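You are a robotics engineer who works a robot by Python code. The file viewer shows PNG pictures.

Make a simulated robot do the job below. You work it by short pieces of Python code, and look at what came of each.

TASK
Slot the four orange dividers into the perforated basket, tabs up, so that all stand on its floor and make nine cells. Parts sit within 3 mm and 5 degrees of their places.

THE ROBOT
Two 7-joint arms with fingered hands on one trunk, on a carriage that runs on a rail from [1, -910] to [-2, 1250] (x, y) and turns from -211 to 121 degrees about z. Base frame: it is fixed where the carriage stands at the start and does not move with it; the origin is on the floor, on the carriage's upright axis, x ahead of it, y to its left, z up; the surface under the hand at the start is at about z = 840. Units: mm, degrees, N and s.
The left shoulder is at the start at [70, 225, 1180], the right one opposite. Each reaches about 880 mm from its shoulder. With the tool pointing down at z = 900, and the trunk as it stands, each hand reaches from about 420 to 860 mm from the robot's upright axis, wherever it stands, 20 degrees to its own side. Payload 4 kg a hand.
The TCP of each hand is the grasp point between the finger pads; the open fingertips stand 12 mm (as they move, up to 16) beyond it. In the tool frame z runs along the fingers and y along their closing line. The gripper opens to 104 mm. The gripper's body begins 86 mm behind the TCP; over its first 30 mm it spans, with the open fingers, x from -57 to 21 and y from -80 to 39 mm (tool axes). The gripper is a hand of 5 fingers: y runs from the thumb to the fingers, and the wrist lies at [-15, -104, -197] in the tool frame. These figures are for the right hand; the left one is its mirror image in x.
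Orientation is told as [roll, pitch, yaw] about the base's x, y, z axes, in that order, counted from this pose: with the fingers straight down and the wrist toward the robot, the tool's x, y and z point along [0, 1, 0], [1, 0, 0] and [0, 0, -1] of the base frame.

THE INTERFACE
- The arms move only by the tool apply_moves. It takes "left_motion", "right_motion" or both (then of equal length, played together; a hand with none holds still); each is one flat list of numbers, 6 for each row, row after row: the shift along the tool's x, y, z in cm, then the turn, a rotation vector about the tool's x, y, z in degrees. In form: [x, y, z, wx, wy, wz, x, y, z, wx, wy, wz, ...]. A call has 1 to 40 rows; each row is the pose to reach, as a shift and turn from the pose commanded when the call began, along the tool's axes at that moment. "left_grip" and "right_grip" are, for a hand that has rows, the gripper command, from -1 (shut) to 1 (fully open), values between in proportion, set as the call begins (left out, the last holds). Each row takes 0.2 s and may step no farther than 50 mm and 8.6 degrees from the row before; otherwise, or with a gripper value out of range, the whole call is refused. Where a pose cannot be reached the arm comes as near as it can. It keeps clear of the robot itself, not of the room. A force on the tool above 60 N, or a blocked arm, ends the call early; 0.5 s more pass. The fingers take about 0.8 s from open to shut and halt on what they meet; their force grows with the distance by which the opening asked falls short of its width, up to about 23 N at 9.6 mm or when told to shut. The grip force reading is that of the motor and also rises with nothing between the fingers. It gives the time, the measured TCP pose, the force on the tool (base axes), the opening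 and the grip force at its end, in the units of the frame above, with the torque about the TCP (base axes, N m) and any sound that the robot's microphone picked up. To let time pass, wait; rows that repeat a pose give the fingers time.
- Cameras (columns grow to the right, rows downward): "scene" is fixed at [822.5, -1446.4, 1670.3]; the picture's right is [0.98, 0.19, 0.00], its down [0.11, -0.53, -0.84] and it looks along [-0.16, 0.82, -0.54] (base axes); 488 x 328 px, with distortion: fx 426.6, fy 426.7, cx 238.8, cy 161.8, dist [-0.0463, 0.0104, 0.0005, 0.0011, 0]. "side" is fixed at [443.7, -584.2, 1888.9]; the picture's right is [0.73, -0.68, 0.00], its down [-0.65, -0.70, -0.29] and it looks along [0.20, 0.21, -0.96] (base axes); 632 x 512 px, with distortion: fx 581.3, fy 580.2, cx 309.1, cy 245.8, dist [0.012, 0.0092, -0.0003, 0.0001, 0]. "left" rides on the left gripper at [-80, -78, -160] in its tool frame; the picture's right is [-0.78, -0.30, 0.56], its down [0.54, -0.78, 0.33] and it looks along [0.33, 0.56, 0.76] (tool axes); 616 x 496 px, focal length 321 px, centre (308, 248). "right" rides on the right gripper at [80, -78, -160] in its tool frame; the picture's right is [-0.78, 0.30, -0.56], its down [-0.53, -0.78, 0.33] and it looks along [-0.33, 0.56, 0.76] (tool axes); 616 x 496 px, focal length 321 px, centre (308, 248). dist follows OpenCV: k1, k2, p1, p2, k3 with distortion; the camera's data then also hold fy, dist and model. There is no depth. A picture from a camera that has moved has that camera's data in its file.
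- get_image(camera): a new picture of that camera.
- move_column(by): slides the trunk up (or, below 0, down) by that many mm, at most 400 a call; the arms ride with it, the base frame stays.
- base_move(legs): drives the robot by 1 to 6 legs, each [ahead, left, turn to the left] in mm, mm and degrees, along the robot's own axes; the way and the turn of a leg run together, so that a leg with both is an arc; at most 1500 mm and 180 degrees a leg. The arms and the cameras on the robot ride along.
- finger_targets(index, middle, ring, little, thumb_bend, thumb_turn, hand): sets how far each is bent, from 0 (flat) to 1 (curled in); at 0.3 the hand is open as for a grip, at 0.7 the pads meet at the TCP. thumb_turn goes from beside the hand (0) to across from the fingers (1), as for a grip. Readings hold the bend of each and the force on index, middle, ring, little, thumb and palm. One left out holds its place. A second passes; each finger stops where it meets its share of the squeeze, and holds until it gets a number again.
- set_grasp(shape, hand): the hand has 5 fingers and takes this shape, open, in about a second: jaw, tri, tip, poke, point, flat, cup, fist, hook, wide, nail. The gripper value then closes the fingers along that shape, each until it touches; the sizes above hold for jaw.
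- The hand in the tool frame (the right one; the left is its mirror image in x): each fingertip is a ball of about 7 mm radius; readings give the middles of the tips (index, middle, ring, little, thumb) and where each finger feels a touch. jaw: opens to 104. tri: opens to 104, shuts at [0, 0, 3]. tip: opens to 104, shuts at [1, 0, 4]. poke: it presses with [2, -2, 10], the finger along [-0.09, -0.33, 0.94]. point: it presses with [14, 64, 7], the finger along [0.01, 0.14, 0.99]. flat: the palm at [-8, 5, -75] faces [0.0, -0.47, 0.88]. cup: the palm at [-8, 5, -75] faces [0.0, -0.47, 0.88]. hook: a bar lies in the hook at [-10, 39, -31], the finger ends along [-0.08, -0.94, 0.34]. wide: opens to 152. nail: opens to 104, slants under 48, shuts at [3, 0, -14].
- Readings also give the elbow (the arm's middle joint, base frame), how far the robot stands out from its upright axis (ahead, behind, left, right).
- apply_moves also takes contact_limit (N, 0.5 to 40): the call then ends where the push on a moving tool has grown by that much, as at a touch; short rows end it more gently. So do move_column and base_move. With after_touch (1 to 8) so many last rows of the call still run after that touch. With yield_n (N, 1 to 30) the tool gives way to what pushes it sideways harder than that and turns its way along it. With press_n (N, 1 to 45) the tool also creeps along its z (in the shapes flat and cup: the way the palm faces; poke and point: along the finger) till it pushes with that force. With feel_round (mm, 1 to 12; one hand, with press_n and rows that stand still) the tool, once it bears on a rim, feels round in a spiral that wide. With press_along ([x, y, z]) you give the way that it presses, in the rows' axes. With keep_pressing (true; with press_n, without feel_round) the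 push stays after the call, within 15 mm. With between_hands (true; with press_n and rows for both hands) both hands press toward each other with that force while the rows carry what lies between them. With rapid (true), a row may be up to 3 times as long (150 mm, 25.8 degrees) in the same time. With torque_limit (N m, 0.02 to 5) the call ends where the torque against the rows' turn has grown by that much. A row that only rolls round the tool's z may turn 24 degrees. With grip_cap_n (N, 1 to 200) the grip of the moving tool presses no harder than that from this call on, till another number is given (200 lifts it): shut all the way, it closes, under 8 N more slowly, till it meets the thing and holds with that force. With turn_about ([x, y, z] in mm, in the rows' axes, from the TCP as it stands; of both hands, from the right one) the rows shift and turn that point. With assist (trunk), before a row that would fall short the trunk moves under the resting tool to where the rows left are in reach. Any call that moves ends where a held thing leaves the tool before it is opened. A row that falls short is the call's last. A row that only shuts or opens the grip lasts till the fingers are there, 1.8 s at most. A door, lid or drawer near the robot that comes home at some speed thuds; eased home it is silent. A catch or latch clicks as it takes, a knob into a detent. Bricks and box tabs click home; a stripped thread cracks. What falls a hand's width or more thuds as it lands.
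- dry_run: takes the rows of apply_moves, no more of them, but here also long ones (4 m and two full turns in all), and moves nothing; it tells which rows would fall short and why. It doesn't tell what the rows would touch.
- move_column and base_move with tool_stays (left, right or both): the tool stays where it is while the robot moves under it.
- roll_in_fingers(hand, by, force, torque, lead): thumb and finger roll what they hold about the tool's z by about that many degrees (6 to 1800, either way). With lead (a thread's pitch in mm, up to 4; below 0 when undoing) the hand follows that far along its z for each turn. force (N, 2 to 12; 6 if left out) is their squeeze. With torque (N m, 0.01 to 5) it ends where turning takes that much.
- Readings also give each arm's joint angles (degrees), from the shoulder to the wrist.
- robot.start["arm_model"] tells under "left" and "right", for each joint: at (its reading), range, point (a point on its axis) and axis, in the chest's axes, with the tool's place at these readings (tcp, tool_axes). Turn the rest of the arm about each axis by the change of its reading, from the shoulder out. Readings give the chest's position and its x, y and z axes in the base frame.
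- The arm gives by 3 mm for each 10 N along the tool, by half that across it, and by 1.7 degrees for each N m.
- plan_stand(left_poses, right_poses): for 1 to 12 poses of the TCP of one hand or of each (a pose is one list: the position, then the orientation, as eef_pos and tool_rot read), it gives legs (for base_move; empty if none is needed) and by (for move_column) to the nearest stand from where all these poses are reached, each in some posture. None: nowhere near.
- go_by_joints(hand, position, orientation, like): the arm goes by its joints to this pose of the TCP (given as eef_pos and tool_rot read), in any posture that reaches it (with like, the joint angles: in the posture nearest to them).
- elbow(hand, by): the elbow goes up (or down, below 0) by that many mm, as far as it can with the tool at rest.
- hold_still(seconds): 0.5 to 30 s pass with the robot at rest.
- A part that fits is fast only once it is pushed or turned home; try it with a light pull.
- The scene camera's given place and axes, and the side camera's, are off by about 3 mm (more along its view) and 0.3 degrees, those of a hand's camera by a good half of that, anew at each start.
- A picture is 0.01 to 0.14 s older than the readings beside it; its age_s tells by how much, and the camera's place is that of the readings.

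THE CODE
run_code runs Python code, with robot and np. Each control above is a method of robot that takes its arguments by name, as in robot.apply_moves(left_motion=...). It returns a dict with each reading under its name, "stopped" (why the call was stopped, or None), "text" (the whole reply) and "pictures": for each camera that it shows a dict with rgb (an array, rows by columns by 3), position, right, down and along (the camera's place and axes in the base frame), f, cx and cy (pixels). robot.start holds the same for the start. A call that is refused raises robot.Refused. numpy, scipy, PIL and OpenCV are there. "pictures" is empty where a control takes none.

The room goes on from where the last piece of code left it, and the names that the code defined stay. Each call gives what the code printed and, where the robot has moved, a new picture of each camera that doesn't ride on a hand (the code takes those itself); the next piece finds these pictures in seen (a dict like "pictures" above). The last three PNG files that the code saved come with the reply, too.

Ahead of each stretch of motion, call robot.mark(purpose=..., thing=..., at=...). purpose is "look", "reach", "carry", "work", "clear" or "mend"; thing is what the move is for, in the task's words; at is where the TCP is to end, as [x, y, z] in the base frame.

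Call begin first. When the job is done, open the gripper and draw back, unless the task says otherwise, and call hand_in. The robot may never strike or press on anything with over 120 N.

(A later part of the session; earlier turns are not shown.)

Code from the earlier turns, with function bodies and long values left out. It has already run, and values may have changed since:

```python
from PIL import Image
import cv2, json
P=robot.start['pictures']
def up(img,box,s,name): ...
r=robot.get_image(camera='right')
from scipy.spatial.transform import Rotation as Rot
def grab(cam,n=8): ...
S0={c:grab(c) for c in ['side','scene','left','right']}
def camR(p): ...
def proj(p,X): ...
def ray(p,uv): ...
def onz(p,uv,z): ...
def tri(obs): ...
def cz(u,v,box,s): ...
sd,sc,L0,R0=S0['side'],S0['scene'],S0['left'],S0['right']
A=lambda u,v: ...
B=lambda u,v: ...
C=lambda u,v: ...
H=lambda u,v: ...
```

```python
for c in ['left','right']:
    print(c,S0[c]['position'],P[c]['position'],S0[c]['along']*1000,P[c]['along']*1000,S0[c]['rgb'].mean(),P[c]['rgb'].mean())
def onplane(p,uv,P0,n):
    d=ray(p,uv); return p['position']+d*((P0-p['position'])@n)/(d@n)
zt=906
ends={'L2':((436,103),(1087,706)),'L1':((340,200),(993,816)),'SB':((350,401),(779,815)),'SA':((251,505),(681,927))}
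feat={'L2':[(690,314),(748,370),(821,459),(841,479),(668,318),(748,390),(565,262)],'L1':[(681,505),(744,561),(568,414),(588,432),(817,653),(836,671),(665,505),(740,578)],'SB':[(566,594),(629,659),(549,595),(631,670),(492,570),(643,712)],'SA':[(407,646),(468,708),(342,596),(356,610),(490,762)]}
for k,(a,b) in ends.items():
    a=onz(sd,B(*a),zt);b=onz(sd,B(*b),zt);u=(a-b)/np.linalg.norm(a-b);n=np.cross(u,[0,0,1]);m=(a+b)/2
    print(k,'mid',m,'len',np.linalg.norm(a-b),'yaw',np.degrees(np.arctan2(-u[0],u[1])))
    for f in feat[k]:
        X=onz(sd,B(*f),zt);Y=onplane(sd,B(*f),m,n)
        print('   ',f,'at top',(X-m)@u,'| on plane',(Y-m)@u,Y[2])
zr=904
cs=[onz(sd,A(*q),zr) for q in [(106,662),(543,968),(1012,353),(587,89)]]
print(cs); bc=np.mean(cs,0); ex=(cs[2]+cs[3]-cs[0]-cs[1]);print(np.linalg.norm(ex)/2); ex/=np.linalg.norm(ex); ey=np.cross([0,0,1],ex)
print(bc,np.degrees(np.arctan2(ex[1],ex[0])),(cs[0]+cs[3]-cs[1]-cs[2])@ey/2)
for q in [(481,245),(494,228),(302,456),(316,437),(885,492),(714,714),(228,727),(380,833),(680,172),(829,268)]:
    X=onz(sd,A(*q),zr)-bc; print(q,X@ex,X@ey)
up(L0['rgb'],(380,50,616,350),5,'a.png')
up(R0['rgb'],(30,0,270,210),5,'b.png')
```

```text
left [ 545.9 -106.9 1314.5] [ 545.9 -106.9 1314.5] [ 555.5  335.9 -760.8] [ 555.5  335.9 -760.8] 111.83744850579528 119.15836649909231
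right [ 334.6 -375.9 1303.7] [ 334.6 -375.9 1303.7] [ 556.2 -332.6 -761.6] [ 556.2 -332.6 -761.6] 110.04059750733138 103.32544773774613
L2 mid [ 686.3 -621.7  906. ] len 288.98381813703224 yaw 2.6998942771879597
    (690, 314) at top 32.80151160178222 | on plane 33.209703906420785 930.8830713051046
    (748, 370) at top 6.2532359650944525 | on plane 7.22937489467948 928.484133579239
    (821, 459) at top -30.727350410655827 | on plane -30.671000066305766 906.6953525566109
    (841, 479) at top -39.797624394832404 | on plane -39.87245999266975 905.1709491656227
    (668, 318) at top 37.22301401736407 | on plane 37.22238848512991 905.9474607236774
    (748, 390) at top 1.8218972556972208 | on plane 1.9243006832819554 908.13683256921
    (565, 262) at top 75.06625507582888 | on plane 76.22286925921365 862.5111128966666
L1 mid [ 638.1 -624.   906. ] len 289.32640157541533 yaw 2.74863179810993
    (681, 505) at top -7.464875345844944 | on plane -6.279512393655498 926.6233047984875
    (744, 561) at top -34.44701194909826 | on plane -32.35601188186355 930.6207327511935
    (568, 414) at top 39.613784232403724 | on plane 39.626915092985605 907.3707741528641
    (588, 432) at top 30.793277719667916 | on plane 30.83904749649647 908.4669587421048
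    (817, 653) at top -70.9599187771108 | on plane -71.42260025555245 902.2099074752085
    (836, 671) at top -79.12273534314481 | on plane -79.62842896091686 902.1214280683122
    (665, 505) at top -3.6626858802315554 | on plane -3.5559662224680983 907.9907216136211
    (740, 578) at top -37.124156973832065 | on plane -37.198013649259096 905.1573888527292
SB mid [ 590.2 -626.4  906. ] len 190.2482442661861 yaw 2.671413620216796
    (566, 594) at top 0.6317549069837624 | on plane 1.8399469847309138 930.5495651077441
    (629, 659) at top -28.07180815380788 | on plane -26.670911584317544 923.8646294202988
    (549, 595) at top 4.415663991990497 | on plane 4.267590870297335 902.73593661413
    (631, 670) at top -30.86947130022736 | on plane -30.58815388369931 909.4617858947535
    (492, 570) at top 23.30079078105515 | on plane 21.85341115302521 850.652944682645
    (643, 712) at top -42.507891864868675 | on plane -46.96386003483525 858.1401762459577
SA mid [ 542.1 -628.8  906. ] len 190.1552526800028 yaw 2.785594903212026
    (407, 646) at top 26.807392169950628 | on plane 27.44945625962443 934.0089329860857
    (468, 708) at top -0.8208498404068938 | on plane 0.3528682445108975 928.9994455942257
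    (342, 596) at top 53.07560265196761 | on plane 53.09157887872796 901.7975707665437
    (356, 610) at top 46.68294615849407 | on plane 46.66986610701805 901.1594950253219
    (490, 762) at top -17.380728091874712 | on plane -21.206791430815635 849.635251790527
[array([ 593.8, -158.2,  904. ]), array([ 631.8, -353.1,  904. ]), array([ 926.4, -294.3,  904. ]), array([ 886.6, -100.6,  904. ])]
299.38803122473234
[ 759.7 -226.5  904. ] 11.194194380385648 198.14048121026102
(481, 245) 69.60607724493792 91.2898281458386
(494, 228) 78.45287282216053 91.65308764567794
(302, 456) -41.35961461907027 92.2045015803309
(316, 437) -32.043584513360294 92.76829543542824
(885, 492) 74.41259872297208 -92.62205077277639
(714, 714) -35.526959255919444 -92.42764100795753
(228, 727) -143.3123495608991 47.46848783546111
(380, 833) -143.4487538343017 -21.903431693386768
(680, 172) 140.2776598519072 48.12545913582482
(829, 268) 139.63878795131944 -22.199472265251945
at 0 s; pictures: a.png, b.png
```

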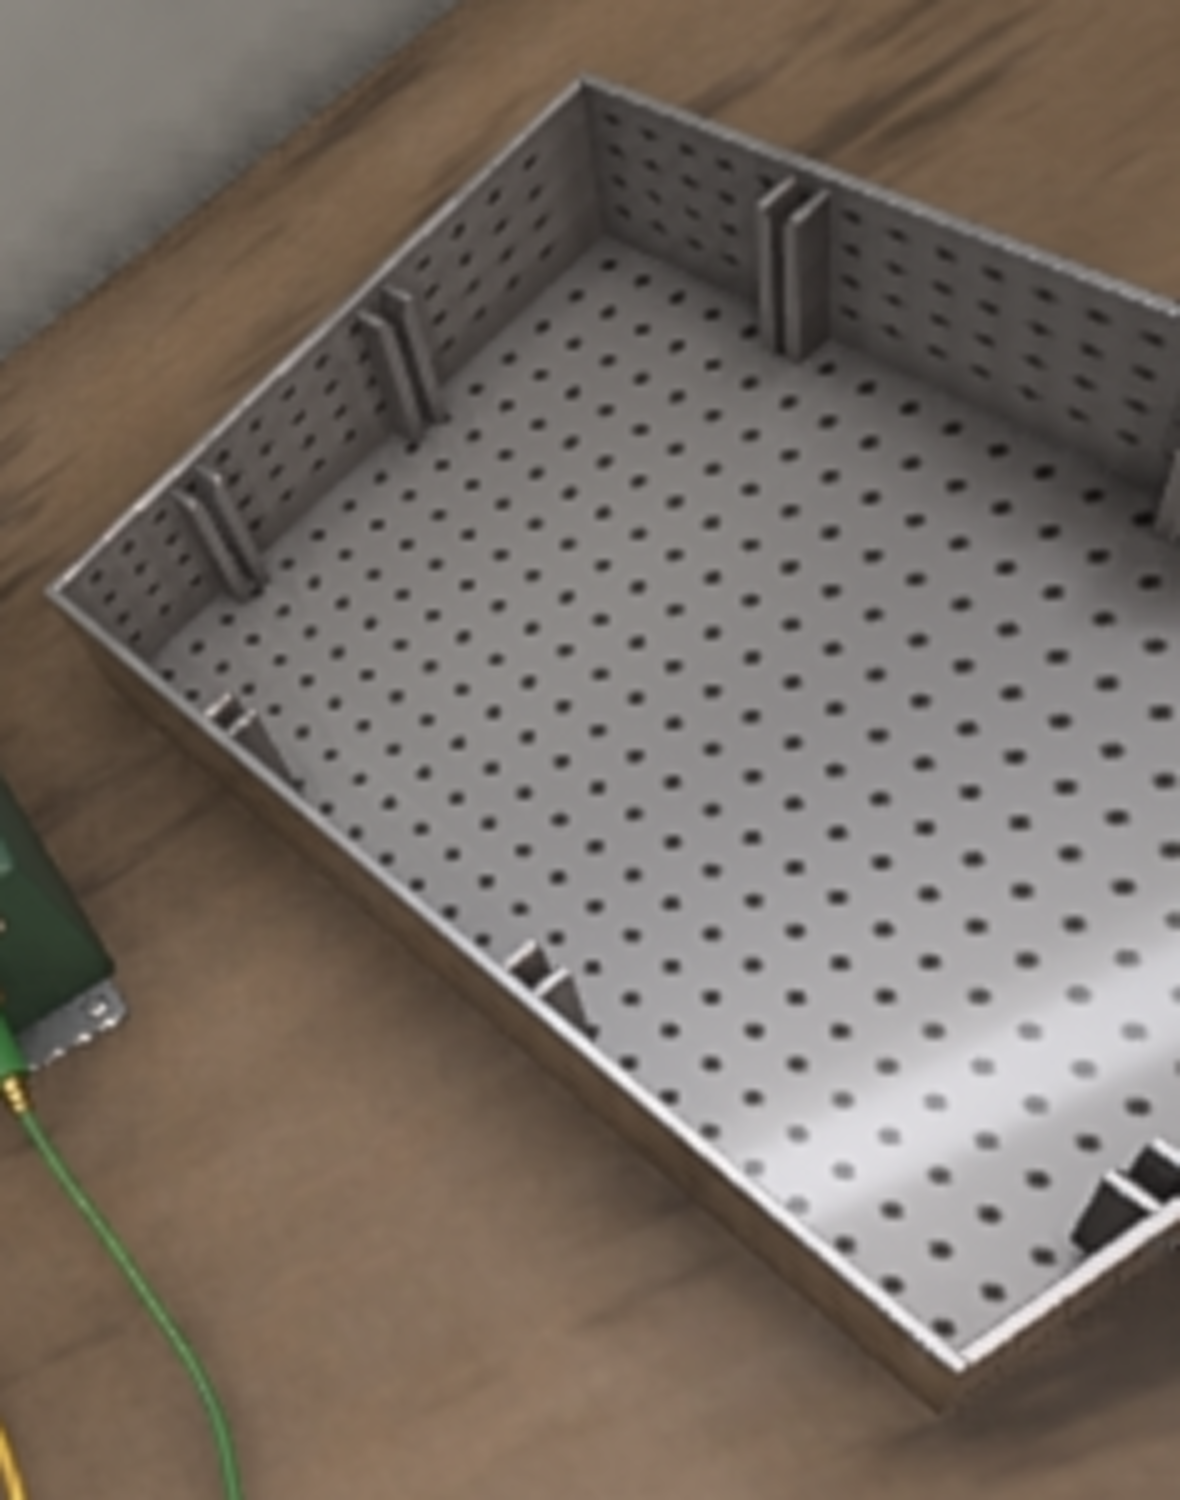

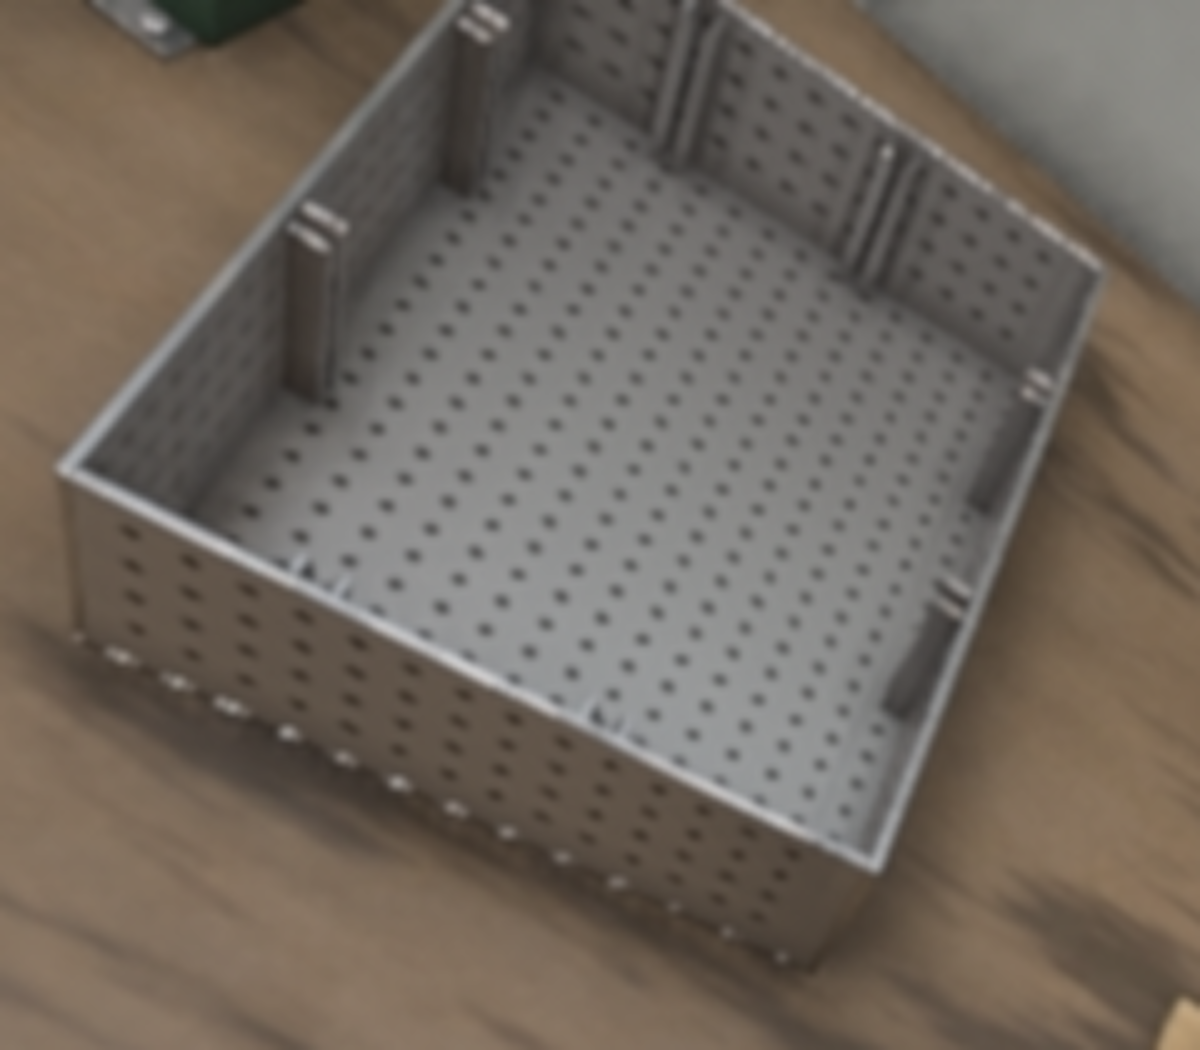

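```python
AM=robot.start['arm_model']
RB=np.array([[0,1,0],[1,0,0],[0,0,-1.]]).T
def Rtool(rpy): return Rot.from_euler('xyz',rpy,degrees=True).as_matrix()@RB
def rpy_of(R): return Rot.from_matrix(R@RB.T).as_euler('xyz',degrees=True)
def Rz(a): a=np.radians(a); return np.array([[np.cos(a),-np.sin(a),0],[np.sin(a),np.cos(a),0],[0,0,1]])
def rod(k,t):
    K=np.array([[0,-k[2],k[1]],[k[2],0,-k[0]],[-k[1],k[0],0]]);return np.eye(3)+np.sin(t)*K+(1-np.cos(t))*K@K
MM={h:dict(at=np.array(AM[h]['at']),rg=np.array(AM[h]['range']),pt=np.array(AM[h]['point']),ax=np.array([np.array(a)/np.linalg.norm(a) for a in AM[h]['axis']]),tcp=np.array(AM[h]['tcp']),R=np.array(AM[h]['tool_axes']).T) for h in ['left','right']}
def fk(h,q):
    m=MM[h];R=np.eye(3);t=np.zeros(3);pts=[];axs=[]
    for i in range(7):
        pts.append(R@m['pt'][i]+t);axs.append(R@m['ax'][i])
        Ri=rod(m['ax'][i],np.radians(q[i]-m['at'][i]));ti=m['pt'][i]-Ri@m['pt'][i]
        t=R@ti+t;R=R@Ri
    return R@m['tcp']+t,R@m['R'],np.array(pts),np.array(axs)
for h in MM:
    pt=MM[h]['pt'];print(h,np.linalg.norm(pt[3]-pt[1]),np.linalg.norm(pt[5]-pt[3]),MM[h]['R'].T@(pt[5]-MM[h]['tcp']))
def ik(h,p,R,q0,it=60,centre=0.15):
    m=MM[h];q=np.array(q0,float);mid=m['rg'].mean(1);half=(m['rg'][:,1]-m['rg'][:,0])/2
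    for k in range(it):
        t,Rc,pts,axs=fk(h,q)
        e=np.r_[p-t,200*Rot.from_matrix(R@Rc.T).as_rotvec()]
        J=np.r_[np.cross(axs,t-pts).T,200*axs.T]*np.pi/180
        Ji=J.T@np.linalg.inv(J@J.T+0.02*np.eye(6))
        z=(q-mid)/half
        dq=Ji@e+(np.eye(7)-Ji@J)@(-z**7*30*centre*(k<it-8))
        dq*=min(1,15/(np.abs(dq).max()+1e-9))
        q=np.clip(q+dq,m['rg'][:,0]+1,m['rg'][:,1]-1)
    t,Rc,pts,axs=fk(h,q)
    err=np.linalg.norm(np.r_[p-t,200*Rot.from_matrix(R@Rc.T).as_rotvec()])
    return q,err,np.min(np.minimum(q-m['rg'][:,0],m['rg'][:,1]-q))
def tochest(st,p,R):
    y,hd,z=st;Q=Rz(hd).T;return Q@(np.array(p)-[0,y,z]),Q@R
poses={'L1p':([639,-644,918],2.7),'L1q':([783.6,-244.2,912],101.2),'SAp':([541.5,-615.5,918],2.7),'SAq':([830.3,-199.3,912],11.2),
'L2p':([685.4,-601.7,918],2.7),'L2q':([770,-175.5,912],-78.8),'L2p2':([685.4,-601.7,918],182.7),'L2q2':([770,-175.5,912],101.2),
'SBp':([590.8,-639.4,918],2.7),'SBq':([721.9,-220.7,912],191.2),'SBp2':([590.8,-639.4,918],182.7),'SBq2':([721.9,-220.7,912],11.2)}
def pose6(k): return list(poses[k][0])+[0,0,poses[k][1]]
for ks in [['L1p','L1q'],['L1p','L1q','SAp','SAq'],['L2p','L2q'],['L2p2','L2q2'],['SBp','SBq'],['SBp2','SBq2'],['L1p','L1q','SAp','SAq','L2p','L2q','SBp2','SBq2'],['L1p','L1q','SAp','SAq','L2p2','L2q2','SBp2','SBq2']]:
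    for h in ['right','left']:
        try:
            r=robot.plan_stand(**{h+'_poses':[pose6(k) for k in ks]}); print(ks,h,r['text'])
        except Exception as e: print(ks,h,e)
```

```text
left 340.569361510985 320.5970991758971 [  15.  -104.4 -197.2]
right 340.57024238767536 320.63689744007945 [ -15.  -104.4 -197.2]
['L1p', 'L1q'] right legs: [[0.3, -223.5, 0.0], [0.0, 0.0, 60.0]]
by: 0.0
['L1p', 'L1q'] left legs: [[0.5, -298.5, 0.0], [0.0, 0.0, -60.0]]
by: 0.0
['L1p', 'L1q', 'SAp', 'SAq'] right legs: [[0.3, -223.5, 0.0], [0.0, 0.0, 60.0]]
by: 0.0
['L1p', 'L1q', 'SAp', 'SAq'] left legs: [[0.5, -298.5, 0.0], [0.0, 0.0, -60.0]]
by: 0.0
['L2p', 'L2q'] right legs: [[0.2, -150.6, 0.0], [0.0, 0.0, 60.0]]
by: 0.0
['L2p', 'L2q'] left legs: [[0.3, -223.5, 0.0], [0.0, 0.0, -60.0]]
by: 0.0
['L2p2', 'L2q2'] right legs: [[0.5, -298.5, 0.0], [0.0, 0.0, 60.0]]
by: 0.0
['L2p2', 'L2q2'] left legs: [[0.7, -448.5, 0.0], [0.0, 0.0, -60.0]]
by: 0.0
['SBp', 'SBq'] right legs: [[0.2, -150.6, 0.0], [0.0, 0.0, 60.0]]
by: 0.0
['SBp', 'SBq'] left legs: [[0.3, -223.5, 0.0], [0.0, 0.0, -60.0]]
by: 0.0
['SBp2', 'SBq2'] right legs: [[0.6, -373.5, 0.0], [0.0, 0.0, 30.0]]
by: 0.0
['SBp2', 'SBq2'] left legs: [[0.7, -450.6, 0.0], [0.0, 0.0, -60.0]]
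by: 0.0
['L1p', 'L1q', 'SAp', 'SAq', 'L2p', 'L2q', 'SBp2', 'SBq2'] right legs: [[0.3, -223.5, 0.0], [0.0, 0.0, 60.0]]
by: 0.0
['L1p', 'L1q', 'SAp', 'SAq', 'L2p', 'L2q', 'SBp2', 'SBq2'] left legs: [[0.6, -373.5, 0.0], [0.0, 0.0, -60.0]]
by: 0.0
['L1p', 'L1q', 'SAp', 'SAq', 'L2p2', 'L2q2', 'SBp2', 'SBq2'] right legs: [[0.5, -298.5, 0.0], [0.0, 0.0, 60.0]]
by: 0.0
['L1p', 'L1q', 'SAp', 'SAq', 'L2p2', 'L2q2', 'SBp2', 'SBq2'] left legs: [[0.7, -448.5, 0.0], [0.0, 0.0, -60.0]]
by: -100.0
at 0 s; pictures: scene, side
```

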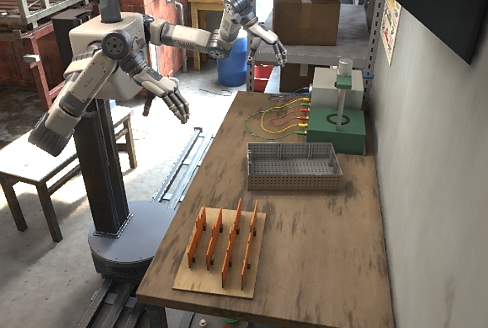

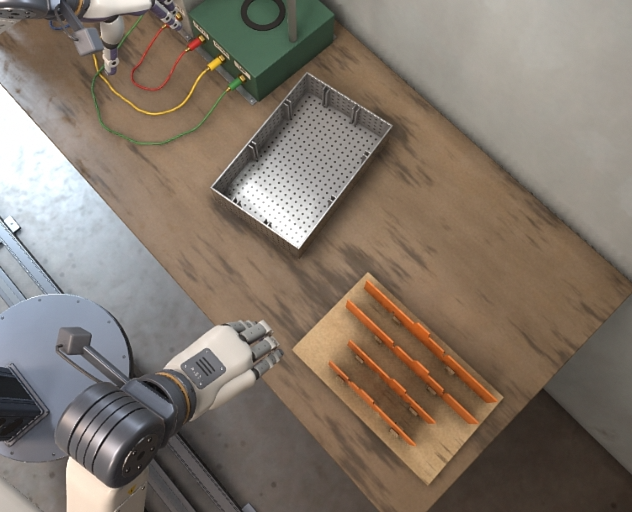

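```python
np.set_printoptions(precision=3,suppress=True)
Z0={}
for h in MM:
    t,R,pts,axs=fk(h,np.zeros(7)); print(h,t,'\n',R,'\n',pts,'\n',axs)
    Z0[h]=(t,R,pts,axs)
import scipy; print(scipy.__version__)
```

```text
left [  34.75   209.961 -880.296] 
 [[-0.     0.799 -0.602]
 [ 1.     0.    -0.   ]
 [-0.    -0.602 -0.799]] 
 [[  70.     155.       0.   ]
 [  70.     225.       0.   ]
 [  70.012  225.015 -101.987]
 [  90.056  224.941 -339.979]
 [  70.127  224.984 -442.379]
 [  70.056  225.028 -659.951]
 [  70.056  224.97  -714.871]] 
 [[ 0. -1.  0.]
 [ 1.  0.  0.]
 [-0.  0.  1.]
 [ 0. -1.  0.]
 [-0.  0.  1.]
 [ 0. -1.  0.]
 [ 0.  0.  1.]]
right [  34.646 -210.053 -880.329] 
 [[-0.     0.799 -0.602]
 [ 1.     0.    -0.   ]
 [-0.    -0.602 -0.799]] 
 [[  70.    -155.       0.   ]
 [  70.    -225.       0.   ]
 [  69.972 -225.041 -101.976]
 [  89.942 -225.061 -339.984]
 [  69.959 -224.983 -442.385]
 [  69.971 -225.048 -659.996]
 [  69.967 -225.102 -714.976]] 
 [[ 0. -1.  0.]
 [-1.  0.  0.]
 [ 0.  0. -1.]
 [ 0. -1.  0.]
 [ 0. -0. -1.]
 [ 0. -1.  0.]
 [ 0. -0. -1.]]
1.16.1
at 0 s; pictures: none, as the robot has not moved
```

```python
import time
def rotb(k,t):
    K=np.array([[0,-k[2],k[1]],[k[2],0,-k[0]],[-k[1],k[0],0]],float)
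    return np.eye(3)+np.sin(t)[...,None,None]*K+(1-np.cos(t))[...,None,None]*(K@K)
SW=np.radians(np.arange(-180,180,4.))
def aik(h,p,R):
    # returns q [nsw,2,7], elbow [nsw,3]
    sg=1 if h=='left' else -1
    S=np.array([70,225*sg,0.]);t0,R0,pts,_=Z0[h]
    w=p+R@(R0.T@(pts[5]-t0));d=w-S;D=np.linalg.norm(d)
    a=np.hypot(20,340);b=np.hypot(20,320)
    c=(D*D-a*a-b*b)/(2*a*b)
    if c>0.995: return None,None
    q4=np.arccos(c)+np.arctan2(20,340)+np.arctan2(20,320)
    R4=rod(np.array([0,-1.,0]),q4);e0=np.array([20,0,-340.]);w0=e0+R4@np.array([-20,0,-320.])
    u0=w0/np.linalg.norm(w0);v0=e0-u0*(e0@u0);v0/=np.linalg.norm(v0);F0=np.stack([u0,v0,np.cross(u0,v0)],1)
    u=d/D;v=np.array([0,0,-1.])-u*(-u[2]);v/=np.linalg.norm(v);n=np.cross(u,v)
    V=np.cos(SW)[:,None]*v+np.sin(SW)[:,None]*n
    F=np.stack([np.tile(u,(len(SW),1)),V,np.cross(u,V)],2);Rs=F@F0.T
    eu=Rot.from_matrix(Rs).as_euler('YXZ')
    q1=-eu[:,0];q2=eu[:,1]*sg;q3=eu[:,2]*sg
    Rw=np.swapaxes(Rs@R4,1,2)@R@R0.T
    ew=Rot.from_matrix(Rw).as_euler('ZYZ')
    out=np.zeros((len(SW),4,7));wrap=lambda x:(x+np.pi)%(2*np.pi)-np.pi
    for j in range(2):
      for i in range(2):
        a5,a6,a7=(ew[:,0],ew[:,1],ew[:,2]) if j==0 else (wrap(ew[:,0]+np.pi),-ew[:,1],wrap(ew[:,2]+np.pi))
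        s1,s2,s3=(q1,q2,q3) if i==0 else (wrap(q1+np.pi),wrap(np.pi-q2),wrap(q3+np.pi))
        out[:,j+2*i]=np.stack([s1,s2,s3,np.full(len(SW),q4),a5*sg,-a6,a7*sg],1)
    return np.degrees(out),S+Rs@e0
def margins(h,q):
    rg=MM[h]['rg'];return np.minimum(q-rg[:,0],rg[:,1]-q).min(-1)
q,e=aik('right',MM['right']['tcp'],MM['right']['R']);i=np.abs(q-MM['right']['at']).sum(-1);ii=np.unravel_index(i.argmin(),i.shape);print(ii,q[ii],e[ii[0]])
def best(h,st,p,yaw,br=(0,2),R=None):
    q,e=aik(h,*tochest(st,p,Rtool([0,0,yaw]) if R is None else R))
    if q is None: return -99,None,None
    m=margins(h,q)[:,br];i=np.unravel_index(m.argmax(),m.shape)
    return m[i],q[:,br][i],Rz(st[1])@e[i[0]]+[0,st[0],st[2]]
t0=time.time();res=[]
for y in range(-700,-150,75):
  for hd in (15,30,45,60):
    for z in (1180,1280,1380,1440):
        res.append(((y,hd,z),{k:best('right',(y,hd,z),*poses[k])[0] for k in poses}))
print(time.time()-t0)
for name,ks in [('A',['L1p','L1q','SAp','SAq','L2p','L2q','SBp2','SBq2']),('B',['L1p','L1q','SAp','SAq','L2p2','L2q2','SBp2','SBq2']),('C',['L1p','L1q','SAp','SAq','L2p2','L2q2','SBp','SBq']),('D',['L1p','L1q','SAp','SAq','L2p','L2q','SBp','SBq'])]:
    rr=sorted(res,key=lambda r:-min(r[1][k] for k in ks))[:5]
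    for r in rr: print(name,r[0],[int(r[1][k]) for k in ks])
```

```text
(np.int64(33), np.int64(0)) [  14.888   74.201   30.434  117.371   80.26  -103.201   19.168] [ 107.945 -554.914  -75.612]
1.5237958431243896
A (-250, 60, 1180) [41, 38, 31, 53, 45, 26, 27, 31]
A (-175, 45, 1280) [39, 36, 35, 70, 41, 25, 25, 42]
A (-250, 45, 1280) [38, 38, 30, 65, 41, 25, 29, 45]
A (-325, 60, 1280) [41, 45, 25, 67, 38, 27, 28, 41]
A (-175, 60, 1180) [36, 30, 28, 45, 42, 29, 23, 31]
B (-325, 60, 1280) [41, 45, 25, 67, 21, 50, 28, 41]
B (-325, 45, 1280) [38, 34, 20, 60, 21, 33, 30, 50]
B (-325, 60, 1180) [36, 42, 18, 57, 19, 45, 28, 35]
B (-250, 45, 1280) [38, 38, 30, 65, 17, 42, 29, 45]
B (-250, 60, 1180) [41, 38, 31, 53, 16, 43, 27, 31]
C (-250, 60, 1280) [45, 42, 34, 63, 14, 46, 42, 13]
C (-250, 60, 1180) [41, 38, 31, 53, 16, 43, 37, 13]
C (-325, 60, 1280) [41, 45, 25, 67, 21, 50, 35, 13]
C (-325, 60, 1180) [36, 42, 18, 57, 19, 45, 28, 10]
C (-175, 45, 1180) [46, 35, 36, 60, 9, 40, 42, 11]
D (-175, 60, 1280) [43, 38, 35, 52, 47, 31, 39, 19]
D (-175, 60, 1180) [36, 30, 28, 45, 42, 29, 32, 18]
D (-250, 60, 1280) [45, 42, 34, 63, 41, 28, 42, 13]
D (-250, 60, 1180) [41, 38, 31, 53, 45, 26, 37, 13]
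D (-325, 60, 1280) [41, 45, 25, 67, 38, 27, 35, 13]
at 0 s; pictures: none, as the robot has not moved
```

```python
def pathfeas(h,st,wps,br=(0,2),step=40):
    pts=[]
    for (p0,y0),(p1,y1) in zip(wps[:-1],wps[1:]):
        n=int(max(np.linalg.norm(np.array(p1)-p0)/step,abs(y1-y0)/8,1))
        pts+=[(np.array(p0)+(np.array(p1)-p0)*t,y0+(y1-y0)*t) for t in np.arange(n)/n]
    pts.append((np.array(wps[-1][0]),wps[-1][1]))
    V=None;hist=[]
    for p,y in pts:
        q,e=aik(h,*tochest(st,p,Rtool([0,0,y])))
        if q is None: return -99,None
        q=q[:,br].reshape(-1,7);m=margins(h,q)
        if V is None: V=m;bp=None
        else:
            ok=np.abs(q[:,None]-qp[None]).max(-1)<25
            M=np.where(ok,V[None],-99);bp=(M+1e-3*mp[None]).argmax(1);V=np.minimum(M.max(1),m)
        hist.append((q,bp,p,y,np.repeat(e,len(br),0)));qp=q;mp=m
    i=V.argmax();out=[]
    for q,bp,p,y,e in hist[::-1]:
        out.append((p,y,q[i],Rz(st[1])@e[i]+[0,st[0],st[2]]))
        if bp is not None:i=bp[i]
    return V.max(),out[::-1]
def upz(k,dz=90): p,y=poses[k];return (np.array(p)+[0,0,dz],y)
def seq(a,b): return [poses[a],upz(a),upz(b),poses[b]]
for st in [(-250,45,1280),(-290,55,1280),(-250,60,1280),(-325,60,1280),(-325,70,1280),(-325,60,1180),(-290,60,1230),(-375,70,1230)]:
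    print(st,{a+b[2:]:int(pathfeas('right',st,seq(a,b))[0]) for a,b in [('L1p','L1q'),('L1q','SAp'),('SAp','SAq'),('SAq','L2p'),('L2p','L2q'),('SAq','L2p2'),('L2p2','L2q2'),('L2q2','SBp2'),('SBp2','SBq2'),('L2q','SBp2'),('SBp','SBq')]})
st=(-310,60,1260)
for a,b in [('L1p','L1q'),('SAp','SAq'),('L2p2','L2q2'),('SBp2','SBq2')]:
    m,o=pathfeas('right',st,seq(a,b));print(a,m)
    for r in o[::3]+[o[-1]]: print('   ',r[0].round(),round(r[1]),r[2].round(),r[3].round())
print(onz(sc,(237,91),840),onz(sc,(362,95),840),onz(sc,(138,294),840))
```

```text
(-250, 45, 1280) {'L1pq': 31, 'L1qp': 24, 'SApq': 22, 'SAqp': 33, 'L2pq': 18, 'SAqp2': -99, 'L2p2q2': -99, 'L2q2p2': -3, 'SBp2q2': -3, 'L2qp2': -3, 'SBpq': 5}
(-290, 55, 1280) {'L1pq': 27, 'L1qp': 21, 'SApq': 19, 'SAqp': 30, 'L2pq': 21, 'SAqp2': -99, 'L2p2q2': -99, 'L2q2p2': 0, 'SBp2q2': 0, 'L2qp2': 0, 'SBpq': 5}
(-250, 60, 1280) {'L1pq': 26, 'L1qp': 23, 'SApq': 25, 'SAqp': 36, 'L2pq': 26, 'SAqp2': -99, 'L2p2q2': -99, 'L2q2p2': -99, 'SBp2q2': -99, 'L2qp2': -99, 'SBpq': -1}
(-325, 60, 1280) {'L1pq': 27, 'L1qp': 18, 'SApq': 16, 'SAqp': 32, 'L2pq': 23, 'SAqp2': -4, 'L2p2q2': -4, 'L2q2p2': 2, 'SBp2q2': 2, 'L2qp2': 2, 'SBpq': 3}
(-325, 70, 1280) {'L1pq': 24, 'L1qp': 23, 'SApq': 20, 'SAqp': 38, 'L2pq': 30, 'SAqp2': -99, 'L2p2q2': -99, 'L2q2p2': -4, 'SBp2q2': -4, 'L2qp2': -4, 'SBpq': -4}
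(-325, 60, 1180) {'L1pq': 26, 'L1qp': 17, 'SApq': 15, 'SAqp': 31, 'L2pq': 22, 'SAqp2': -3, 'L2p2q2': -3, 'L2q2p2': 1, 'SBp2q2': 1, 'L2qp2': 1, 'SBpq': -3}
(-290, 60, 1230) {'L1pq': 24, 'L1qp': 23, 'SApq': 19, 'SAqp': 33, 'L2pq': 24, 'SAqp2': -99, 'L2p2q2': -99, 'L2q2p2': -2, 'SBp2q2': -2, 'L2qp2': -2, 'SBpq': -5}
(-375, 70, 1230) {'L1pq': 26, 'L1qp': 15, 'SApq': 13, 'SAqp': 33, 'L2pq': 26, 'SAqp2': 0, 'L2p2q2': 0, 'L2q2p2': 4, 'SBp2q2': 4, 'L2qp2': 4, 'SBpq': -8}
L1p 25.35477196671785
    [ 639. -644.  918.] 3 [ 121.   64.  102.  100.  -58.  -65. -126.] [ 559. -421. 1323.]
    [ 651. -611. 1008.] 11 [ 120.   53.   91.  105.  -65.  -76. -120.] [ 557. -362. 1354.]
    [ 687. -511. 1006.] 36 [ 127.   46.   98.  102.  -77.  -73. -131.] [ 543. -334. 1392.]
    [ 723. -411. 1004.] 60 [ 123.   40.  108.   94.  -86.  -75. -135.] [ 537. -296. 1391.]
    [ 760. -311. 1003.] 85 [ 113.   35.  115.   77.  -91.  -83. -134.] [ 538. -251. 1355.]
    [ 784. -244.  957.] 101 [  97.   35.  121.   57.  -87.  -89. -133.] [ 545. -236. 1282.]
    [ 784. -244.  912.] 101 [  87.   35.  121.   53.  -78.  -90. -133.] [ 545. -235. 1237.]
SAp 17.716954967591946
    [ 542. -616.  918.] 3 [-27.   3. 100. 118.  46. -88. -22.] [ 185. -515.  959.]
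    [ 566. -581. 1008.] 3 [-45.  13.  95. 125.  56. -88.   1.] [ 195. -609. 1028.]
    [ 638. -477. 1006.] 6 [-46.  28.  78. 125.  48. -85.  22.] [ 281. -630. 1057.]
    [ 710. -373. 1004.] 8 [-34.  45.  59. 116.  40. -86.  32.] [ 389. -591. 1065.]
    [ 782. -269. 1003.] 10 [-23.  67.  34.  99.  44. -76.  46.] [ 488. -549. 1140.]
    [ 830. -199.  957.] 11 [ 23.  79. -29.  81.  51. -59.  56.] [ 540. -488. 1198.]
    [ 830. -199.  912.] 11 [ 34.  79. -49.  78.  50. -51.  61.] [ 544. -479. 1200.]
L2p2 -6.232855390852421
    [ 685. -602.  918.] 183 [ 124.  108. -133.   49.   91. -112. -178.] [ 479. -585. 1197.]
    [ 694. -559. 1007.] 175 [  55.  104.  -85.   55.  122. -108. -167.] [ 493. -574. 1299.]
    [ 719. -431. 1006.] 150 [  49.   98.  -72.   57.  134. -100. -134.] [ 516. -546. 1282.]
    [ 745. -303. 1004.] 126 [ 115.   90. -126.   60.  132.  -86. -101.] [ 533. -517. 1255.]
    [ 770. -176. 1002.] 101 [ 101.   81. -116.   63.  135.  -62.  -73.] [ 555. -464. 1266.]
    [ 770. -176.  912.] 101 [ 103.   71. -146.   56.  167.  -52.  -94.] [ 566. -415. 1271.]
SBp2 0.43643827368291
    [ 591. -639.  918.] 183 [ 105.  126. -116.   74.   90. -111. -172.] [ 388. -658. 1203.]
    [ 597. -619. 1008.] 175 [  75.  124.  -98.   78.  114. -107. -164.] [ 400. -654. 1303.]
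    [ 616. -560. 1007.] 150 [  55.  121.  -94.   77.  139.  -92. -146.] [ 428. -625. 1347.]
    [ 634. -500. 1006.] 126 [  73.  122.  -97.   81.  137.  -85. -116.] [ 412. -646. 1305.]
    [ 653. -440. 1005.] 101 [ 77. 123. -97.  90. 137. -67. -90.] [ 403. -653. 1297.]
    [ 672. -380. 1004.] 77 [ 64. 122. -91. 100. 137. -41. -64.] [ 414. -639. 1333.]
    [ 691. -320. 1003.] 52 [ 71. 118. -91. 109.  95. -34.  -2.] [ 431. -633. 1307.]
    [ 709. -261. 1003.] 28 [ 18. 115. -52. 112.  59. -29.  71.] [ 488. -544. 1387.]
    [ 722. -221.  957.] 11 [-35. 135. -26. 108.  33. -23. 139.] [ 519. -357. 1440.]
    [ 722. -221.  912.] 11 [-47. 137. -24. 105.  17. -23. 161.] [ 532. -316. 1411.]
[442.157 424.821 840.   ] [1032.97   496.973  840.   ] [ 447.344 -817.142  840.   ]
at 0 s; pictures: none, as the robot has not moved
```

```python
poses['SBp3']=(poses['SBp'][0],-177.3);poses['SBq3']=(poses['SBq'][0],-168.8)
def seq(a,b,dz=80): return [poses[a],upz(a,dz),upz(b,dz),poses[b]]
t0=time.time();res=[]
for y in range(-700,-50,75):
  for hd in (15,30,45,60,75):
    for z in (1100,1200,1300,1400):
        st=(y,hd,z)
        res.append((st,{a+b:pathfeas('right',st,seq(a,b),step=60)[0] for a,b in [('SBp','SBq'),('SBp2','SBq2'),('SBp3','SBq2'),('SBp','SBq3')]}))
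print(time.time()-t0)
for k in res[0][1]:
    print(k,[(r[0],int(r[1][k])) for r in sorted(res,key=lambda r:-r[1][k])[:8]])
```

```text
64.78804755210876
SBpSBq [((-325, 60, 1300), 7), ((-175, 45, 1300), 5), ((-100, 60, 1200), 4), ((-175, 60, 1200), 3), ((-250, 45, 1200), 3), ((-175, 45, 1200), 3), ((-100, 60, 1300), 2), ((-175, 60, 1100), 2)]
SBp2SBq2 [((-700, 75, 1300), 31), ((-625, 60, 1400), 30), ((-625, 60, 1300), 28), ((-625, 75, 1300), 27), ((-550, 45, 1400), 26), ((-550, 60, 1300), 26), ((-700, 75, 1200), 23), ((-625, 60, 1200), 23)]
SBp3SBq2 [((-475, 75, 1300), 24), ((-400, 75, 1200), 24), ((-475, 75, 1200), 24), ((-400, 75, 1300), 23), ((-325, 75, 1200), 23), ((-250, 60, 1200), 23), ((-175, 45, 1300), 23), ((-550, 75, 1300), 22)]
SBpSBq3 [((-100, 60, 1300), 20), ((-175, 75, 1300), 19), ((-175, 60, 1300), 19), ((-250, 75, 1300), 18), ((-100, 75, 1300), 17), ((-100, 45, 1300), 15), ((-175, 75, 1400), 15), ((-175, 60, 1200), 14)]
at 0 s; pictures: none, as the robot has not moved
```

```python
def full(st):
    p0=Rz(st[1])@np.array([411,-455.7,-35.6])+[0,st[0],st[2]]
    w=[(p0,st[1])]
    for k in ['L1p','L1q','SAp','SAq','L2p','L2q','SBp3','SBq2']: w+=[upz(k,80),poses[k],upz(k,80)]
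    return w
for st in [(-250,60,1180),(-250,60,1230),(-250,60,1280),(-200,50,1230),(-200,50,1280),(-230,55,1250),(-175,45,1280),(-300,70,1230),(-250,50,1280)]:
    print(st,int(pathfeas('right',st,full(st))[0]),{a+b:int(pathfeas('right',st,seq(a,b))[0]) for a,b in [('L1p','L1q'),('SAp','SAq'),('L2p','L2q'),('L2q','SBp3'),('SBp3','SBq2')]})
st=(-240,57,1240)
m,o=pathfeas('right',st,full(st));print(m)
for r in o[::3]+[o[-1]]: print('   ',r[0].round(),round(r[1]),r[2].round(),r[3].round())
```

```text
(-250, 60, 1180) 14 {'L1pL1q': 25, 'SApSAq': 24, 'L2pL2q': 25, 'L2qSBp3': 21, 'SBp3SBq2': 21}
(-250, 60, 1230) 15 {'L1pL1q': 24, 'SApSAq': 24, 'L2pL2q': 25, 'L2qSBp3': 25, 'SBp3SBq2': 24}
(-250, 60, 1280) 17 {'L1pL1q': 27, 'SApSAq': 26, 'L2pL2q': 26, 'L2qSBp3': 23, 'SBp3SBq2': 23}
(-200, 50, 1230) 18 {'L1pL1q': 23, 'SApSAq': 27, 'L2pL2q': 21, 'L2qSBp3': 21, 'SBp3SBq2': 23}
(-200, 50, 1280) 19 {'L1pL1q': 28, 'SApSAq': 29, 'L2pL2q': 22, 'L2qSBp3': 21, 'SBp3SBq2': 23}
(-230, 55, 1250) 18 {'L1pL1q': 25, 'SApSAq': 25, 'L2pL2q': 23, 'L2qSBp3': 23, 'SBp3SBq2': 25}
(-175, 45, 1280) 19 {'L1pL1q': 29, 'SApSAq': 28, 'L2pL2q': 20, 'L2qSBp3': 19, 'SBp3SBq2': 21}
(-300, 70, 1230) 13 {'L1pL1q': 25, 'SApSAq': 22, 'L2pL2q': 30, 'L2qSBp3': 26, 'SBp3SBq2': 23}
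(-250, 50, 1280) 20 {'L1pL1q': 29, 'SApSAq': 23, 'L2pL2q': 20, 'L2qSBp3': 20, 'SBp3SBq2': 20}
17.01183351550062
    [ 606. -143. 1204.] 57 [-42.  83.  77. 117.  88. -89.  21.] [ 506. -498. 1221.]
    [ 614. -259. 1157.] 44 [-44.  63.  85. 124.  81. -97.  16.] [ 437. -553. 1140.]
    [ 621. -374. 1109.] 32 [-49.  45.  93. 123.  76. -96.   7.] [ 349. -586. 1093.]
    [ 629. -490. 1062.] 19 [-48.  34.  96. 115.  68. -93.  -4.] [ 290. -585. 1058.]
    [ 636. -605. 1014.] 7 [-42.  30. 101. 101.  58. -91. -14.] [ 279. -567. 1030.]
    [ 639. -644.  918.] 3 [-34.  25.  97.  91.  50. -82. -24.] [ 269. -534.  992.]
    [ 651. -611.  998.] 11 [-41.  31.  99.  96.  59. -89. -21.] [ 288. -565. 1030.]
    [ 687. -511.  996.] 36 [-39.  38.  88.  95.  69. -90. -31.] [ 330. -560. 1041.]
    [ 723. -411.  994.] 60 [-37.  50.  74.  88.  81. -88. -43.] [ 390. -551. 1072.]
    [ 760. -311.  993.] 85 [-32.  67.  53.  74.  98. -83. -61.] [ 467. -521. 1135.]
    [ 784. -244.  952.] 101 [  9.  81. -12.  57. 121. -76. -82.] [ 524. -463. 1188.]
    [ 784. -244.  992.] 101 [ 11.  72.  14.  59.  97. -92. -75.] [ 519. -448. 1142.]
    [ 723. -337.  994.] 77 [-36.  57.  64.  87.  90. -86. -50.] [ 424. -542. 1097.]
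    [ 663. -430.  995.] 52 [-39.  38.  81. 103.  77. -91. -34.] [ 331. -559. 1039.]
    [ 602. -523.  996.] 27 [-42.  24.  95. 111.  69. -92. -23.] [ 250. -560. 1016.]
    [ 542. -616.  998.] 3 [-42.  15. 107. 114.  61. -94. -15.] [ 197. -547. 1003.]
    [ 542. -616.  958.] 3 [-39.  12. 103. 112.  58. -90. -19.] [ 187. -528.  987.]
    [ 590. -546.  997.] 4 [-42.  20.  95. 118.  56. -91.  -3.] [ 226. -553. 1008.]
    [ 662. -442.  996.] 6 [-38.  33.  78. 118.  48. -89.  13.] [ 303. -552. 1020.]
    [ 734. -338.  994.] 8 [-28.  47.  59. 109.  41. -86.  25.] [ 396. -524. 1043.]
    [ 806. -234.  992.] 10 [ 38.  21.  55.  93. -11. -94. -19.] [ 452. -210. 1003.]
    [ 830. -199.  912.] 11 [ 90.  12. 113.  82. -56. -47. -68.] [ 480.  -76. 1232.]
    [ 816. -240.  993.] 10 [104.  13. 110.  91. -65. -49. -73.] [ 482.  -89. 1310.]
    [ 772. -360.  994.] 8 [ 97.  21. 102. 100. -56. -67. -84.] [ 513. -122. 1272.]
    [ 729. -481.  996.] 5 [105.  37. 100. 101. -59. -70. -99.] [ 549. -215. 1305.]
    [ 685. -602.  998.] 3 [ 125.   55.   89.   94.  -69.  -67. -108.] [ 549. -339. 1343.]
    [ 685. -602.  958.] 3 [ 120.   58.   96.   93.  -65.  -66. -111.] [ 555. -347. 1319.]
    [ 702. -516.  997.] -14 [ 83.  34.  97. 107. -48. -77. -76.] [ 546. -190. 1207.]
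    [ 728. -389.  995.] -38 [ 62.   9.  81. 110. -56. -75. -17.] [ 450.  -98. 1086.]
    [ 753. -261.  993.] -62 [  93.   -2.  101.   93. -116.  -48.   41.] [ 417.  -22. 1253.]
    [ 770. -176.  952.] -79 [  92.    1.  110.   70. -138.  -62.   83.] [ 432.  -32. 1245.]
    [ 770. -176.  992.] -79 [  96.    0.  108.   71. -139.  -64.   80.] [ 428.  -30. 1268.]
    [ 725. -291.  994.] -103 [  95.    6.  104.   82. -135.  -70.   85.] [ 453.  -51. 1263.]
    [ 680. -407.  995.] -128 [  90.   17.   98.   86. -128.  -79.   88.] [ 500. -100. 1237.]
    [ 636. -523.  996.] -153 [  93.   35.   99.   83. -131.  -83.   98.] [ 550. -197. 1251.]
    [ 591. -639.  998.] -177 [ 102.   59.   98.   69. -137.  -89.  113.] [ 565. -336. 1269.]
    [ 591. -639.  958.] -177 [  95.   60.  106.   68. -135.  -87.  115.] [ 565. -341. 1247.]
    [ 602. -603.  997.] -161 [  93.   47.   98.   79. -132.  -83.   98.] [ 565. -267. 1250.]
    [ 619. -548.  997.] -136 [  87.   32.   97.   92. -123.  -73.   76.] [ 543. -179. 1223.]
    [ 636. -494.  996.] -112 [  84.   19.   95.  102. -113.  -64.   55.] [ 506. -111. 1207.]
    [ 654. -439.  995.] -87 [ 59.  10.  79. 110. -83. -82.  30.] [ 446. -106. 1071.]
    [ 671. -385.  994.] -63 [ 52.   4.  73. 116. -68. -85.  12.] [ 410. -102. 1036.]
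    [ 688. -330.  994.] -38 [ 45.   3.  67. 118. -51. -90.  -3.] [ 389. -117. 1006.]
    [ 705. -275.  993.] -13 [ 48.   1.  68. 117. -40. -91. -23.] [ 386.  -99. 1020.]
    [ 722. -221.  992.] 11 [ 46.   3.  65. 112. -25. -97. -37.] [ 395. -114. 1013.]
    [ 722. -221.  952.] 11 [-11.  45.  35. 111.  29. -88.  32.] [ 421. -462. 1009.]
    [ 722. -221.  992.] 11 [-31.  64.  41. 112.  44. -80.  49.] [ 458. -521. 1115.]
at 0 s; pictures: none, as the robot has not moved
```

```python
def rect(p,O,ea,eb,ra,rb,s=4):
    a=np.arange(ra[0],ra[1],1/s);b=np.arange(rb[1],rb[0],-1/s)
    X=np.array(O)+a[None,:,None]*ea+b[:,None,None]*eb
    uv=proj(p,X.reshape(-1,3)).reshape(len(b),len(a),2).astype(np.float32)
    return cv2.remap(p['f32'].astype(np.float32),uv[...,0],uv[...,1],cv2.INTER_CUBIC)
def sv(im,n): Image.fromarray(np.clip(im,0,255).astype(np.uint8)).save(n)
O=bc.copy();O[2]=842
sv(rect(sd,O,ex,ey,(-160,160),(-110,110)),'a.png')
O[2]=904
sv(rect(sd,O,ex,ey,(-160,160),(-110,110)),'b.png')
sv(rect(L0,O,ex,ey,(-160,160),(-110,110)),'c.png')
```

```text
at 0 s; pictures: a.png, b.png, c.png
```

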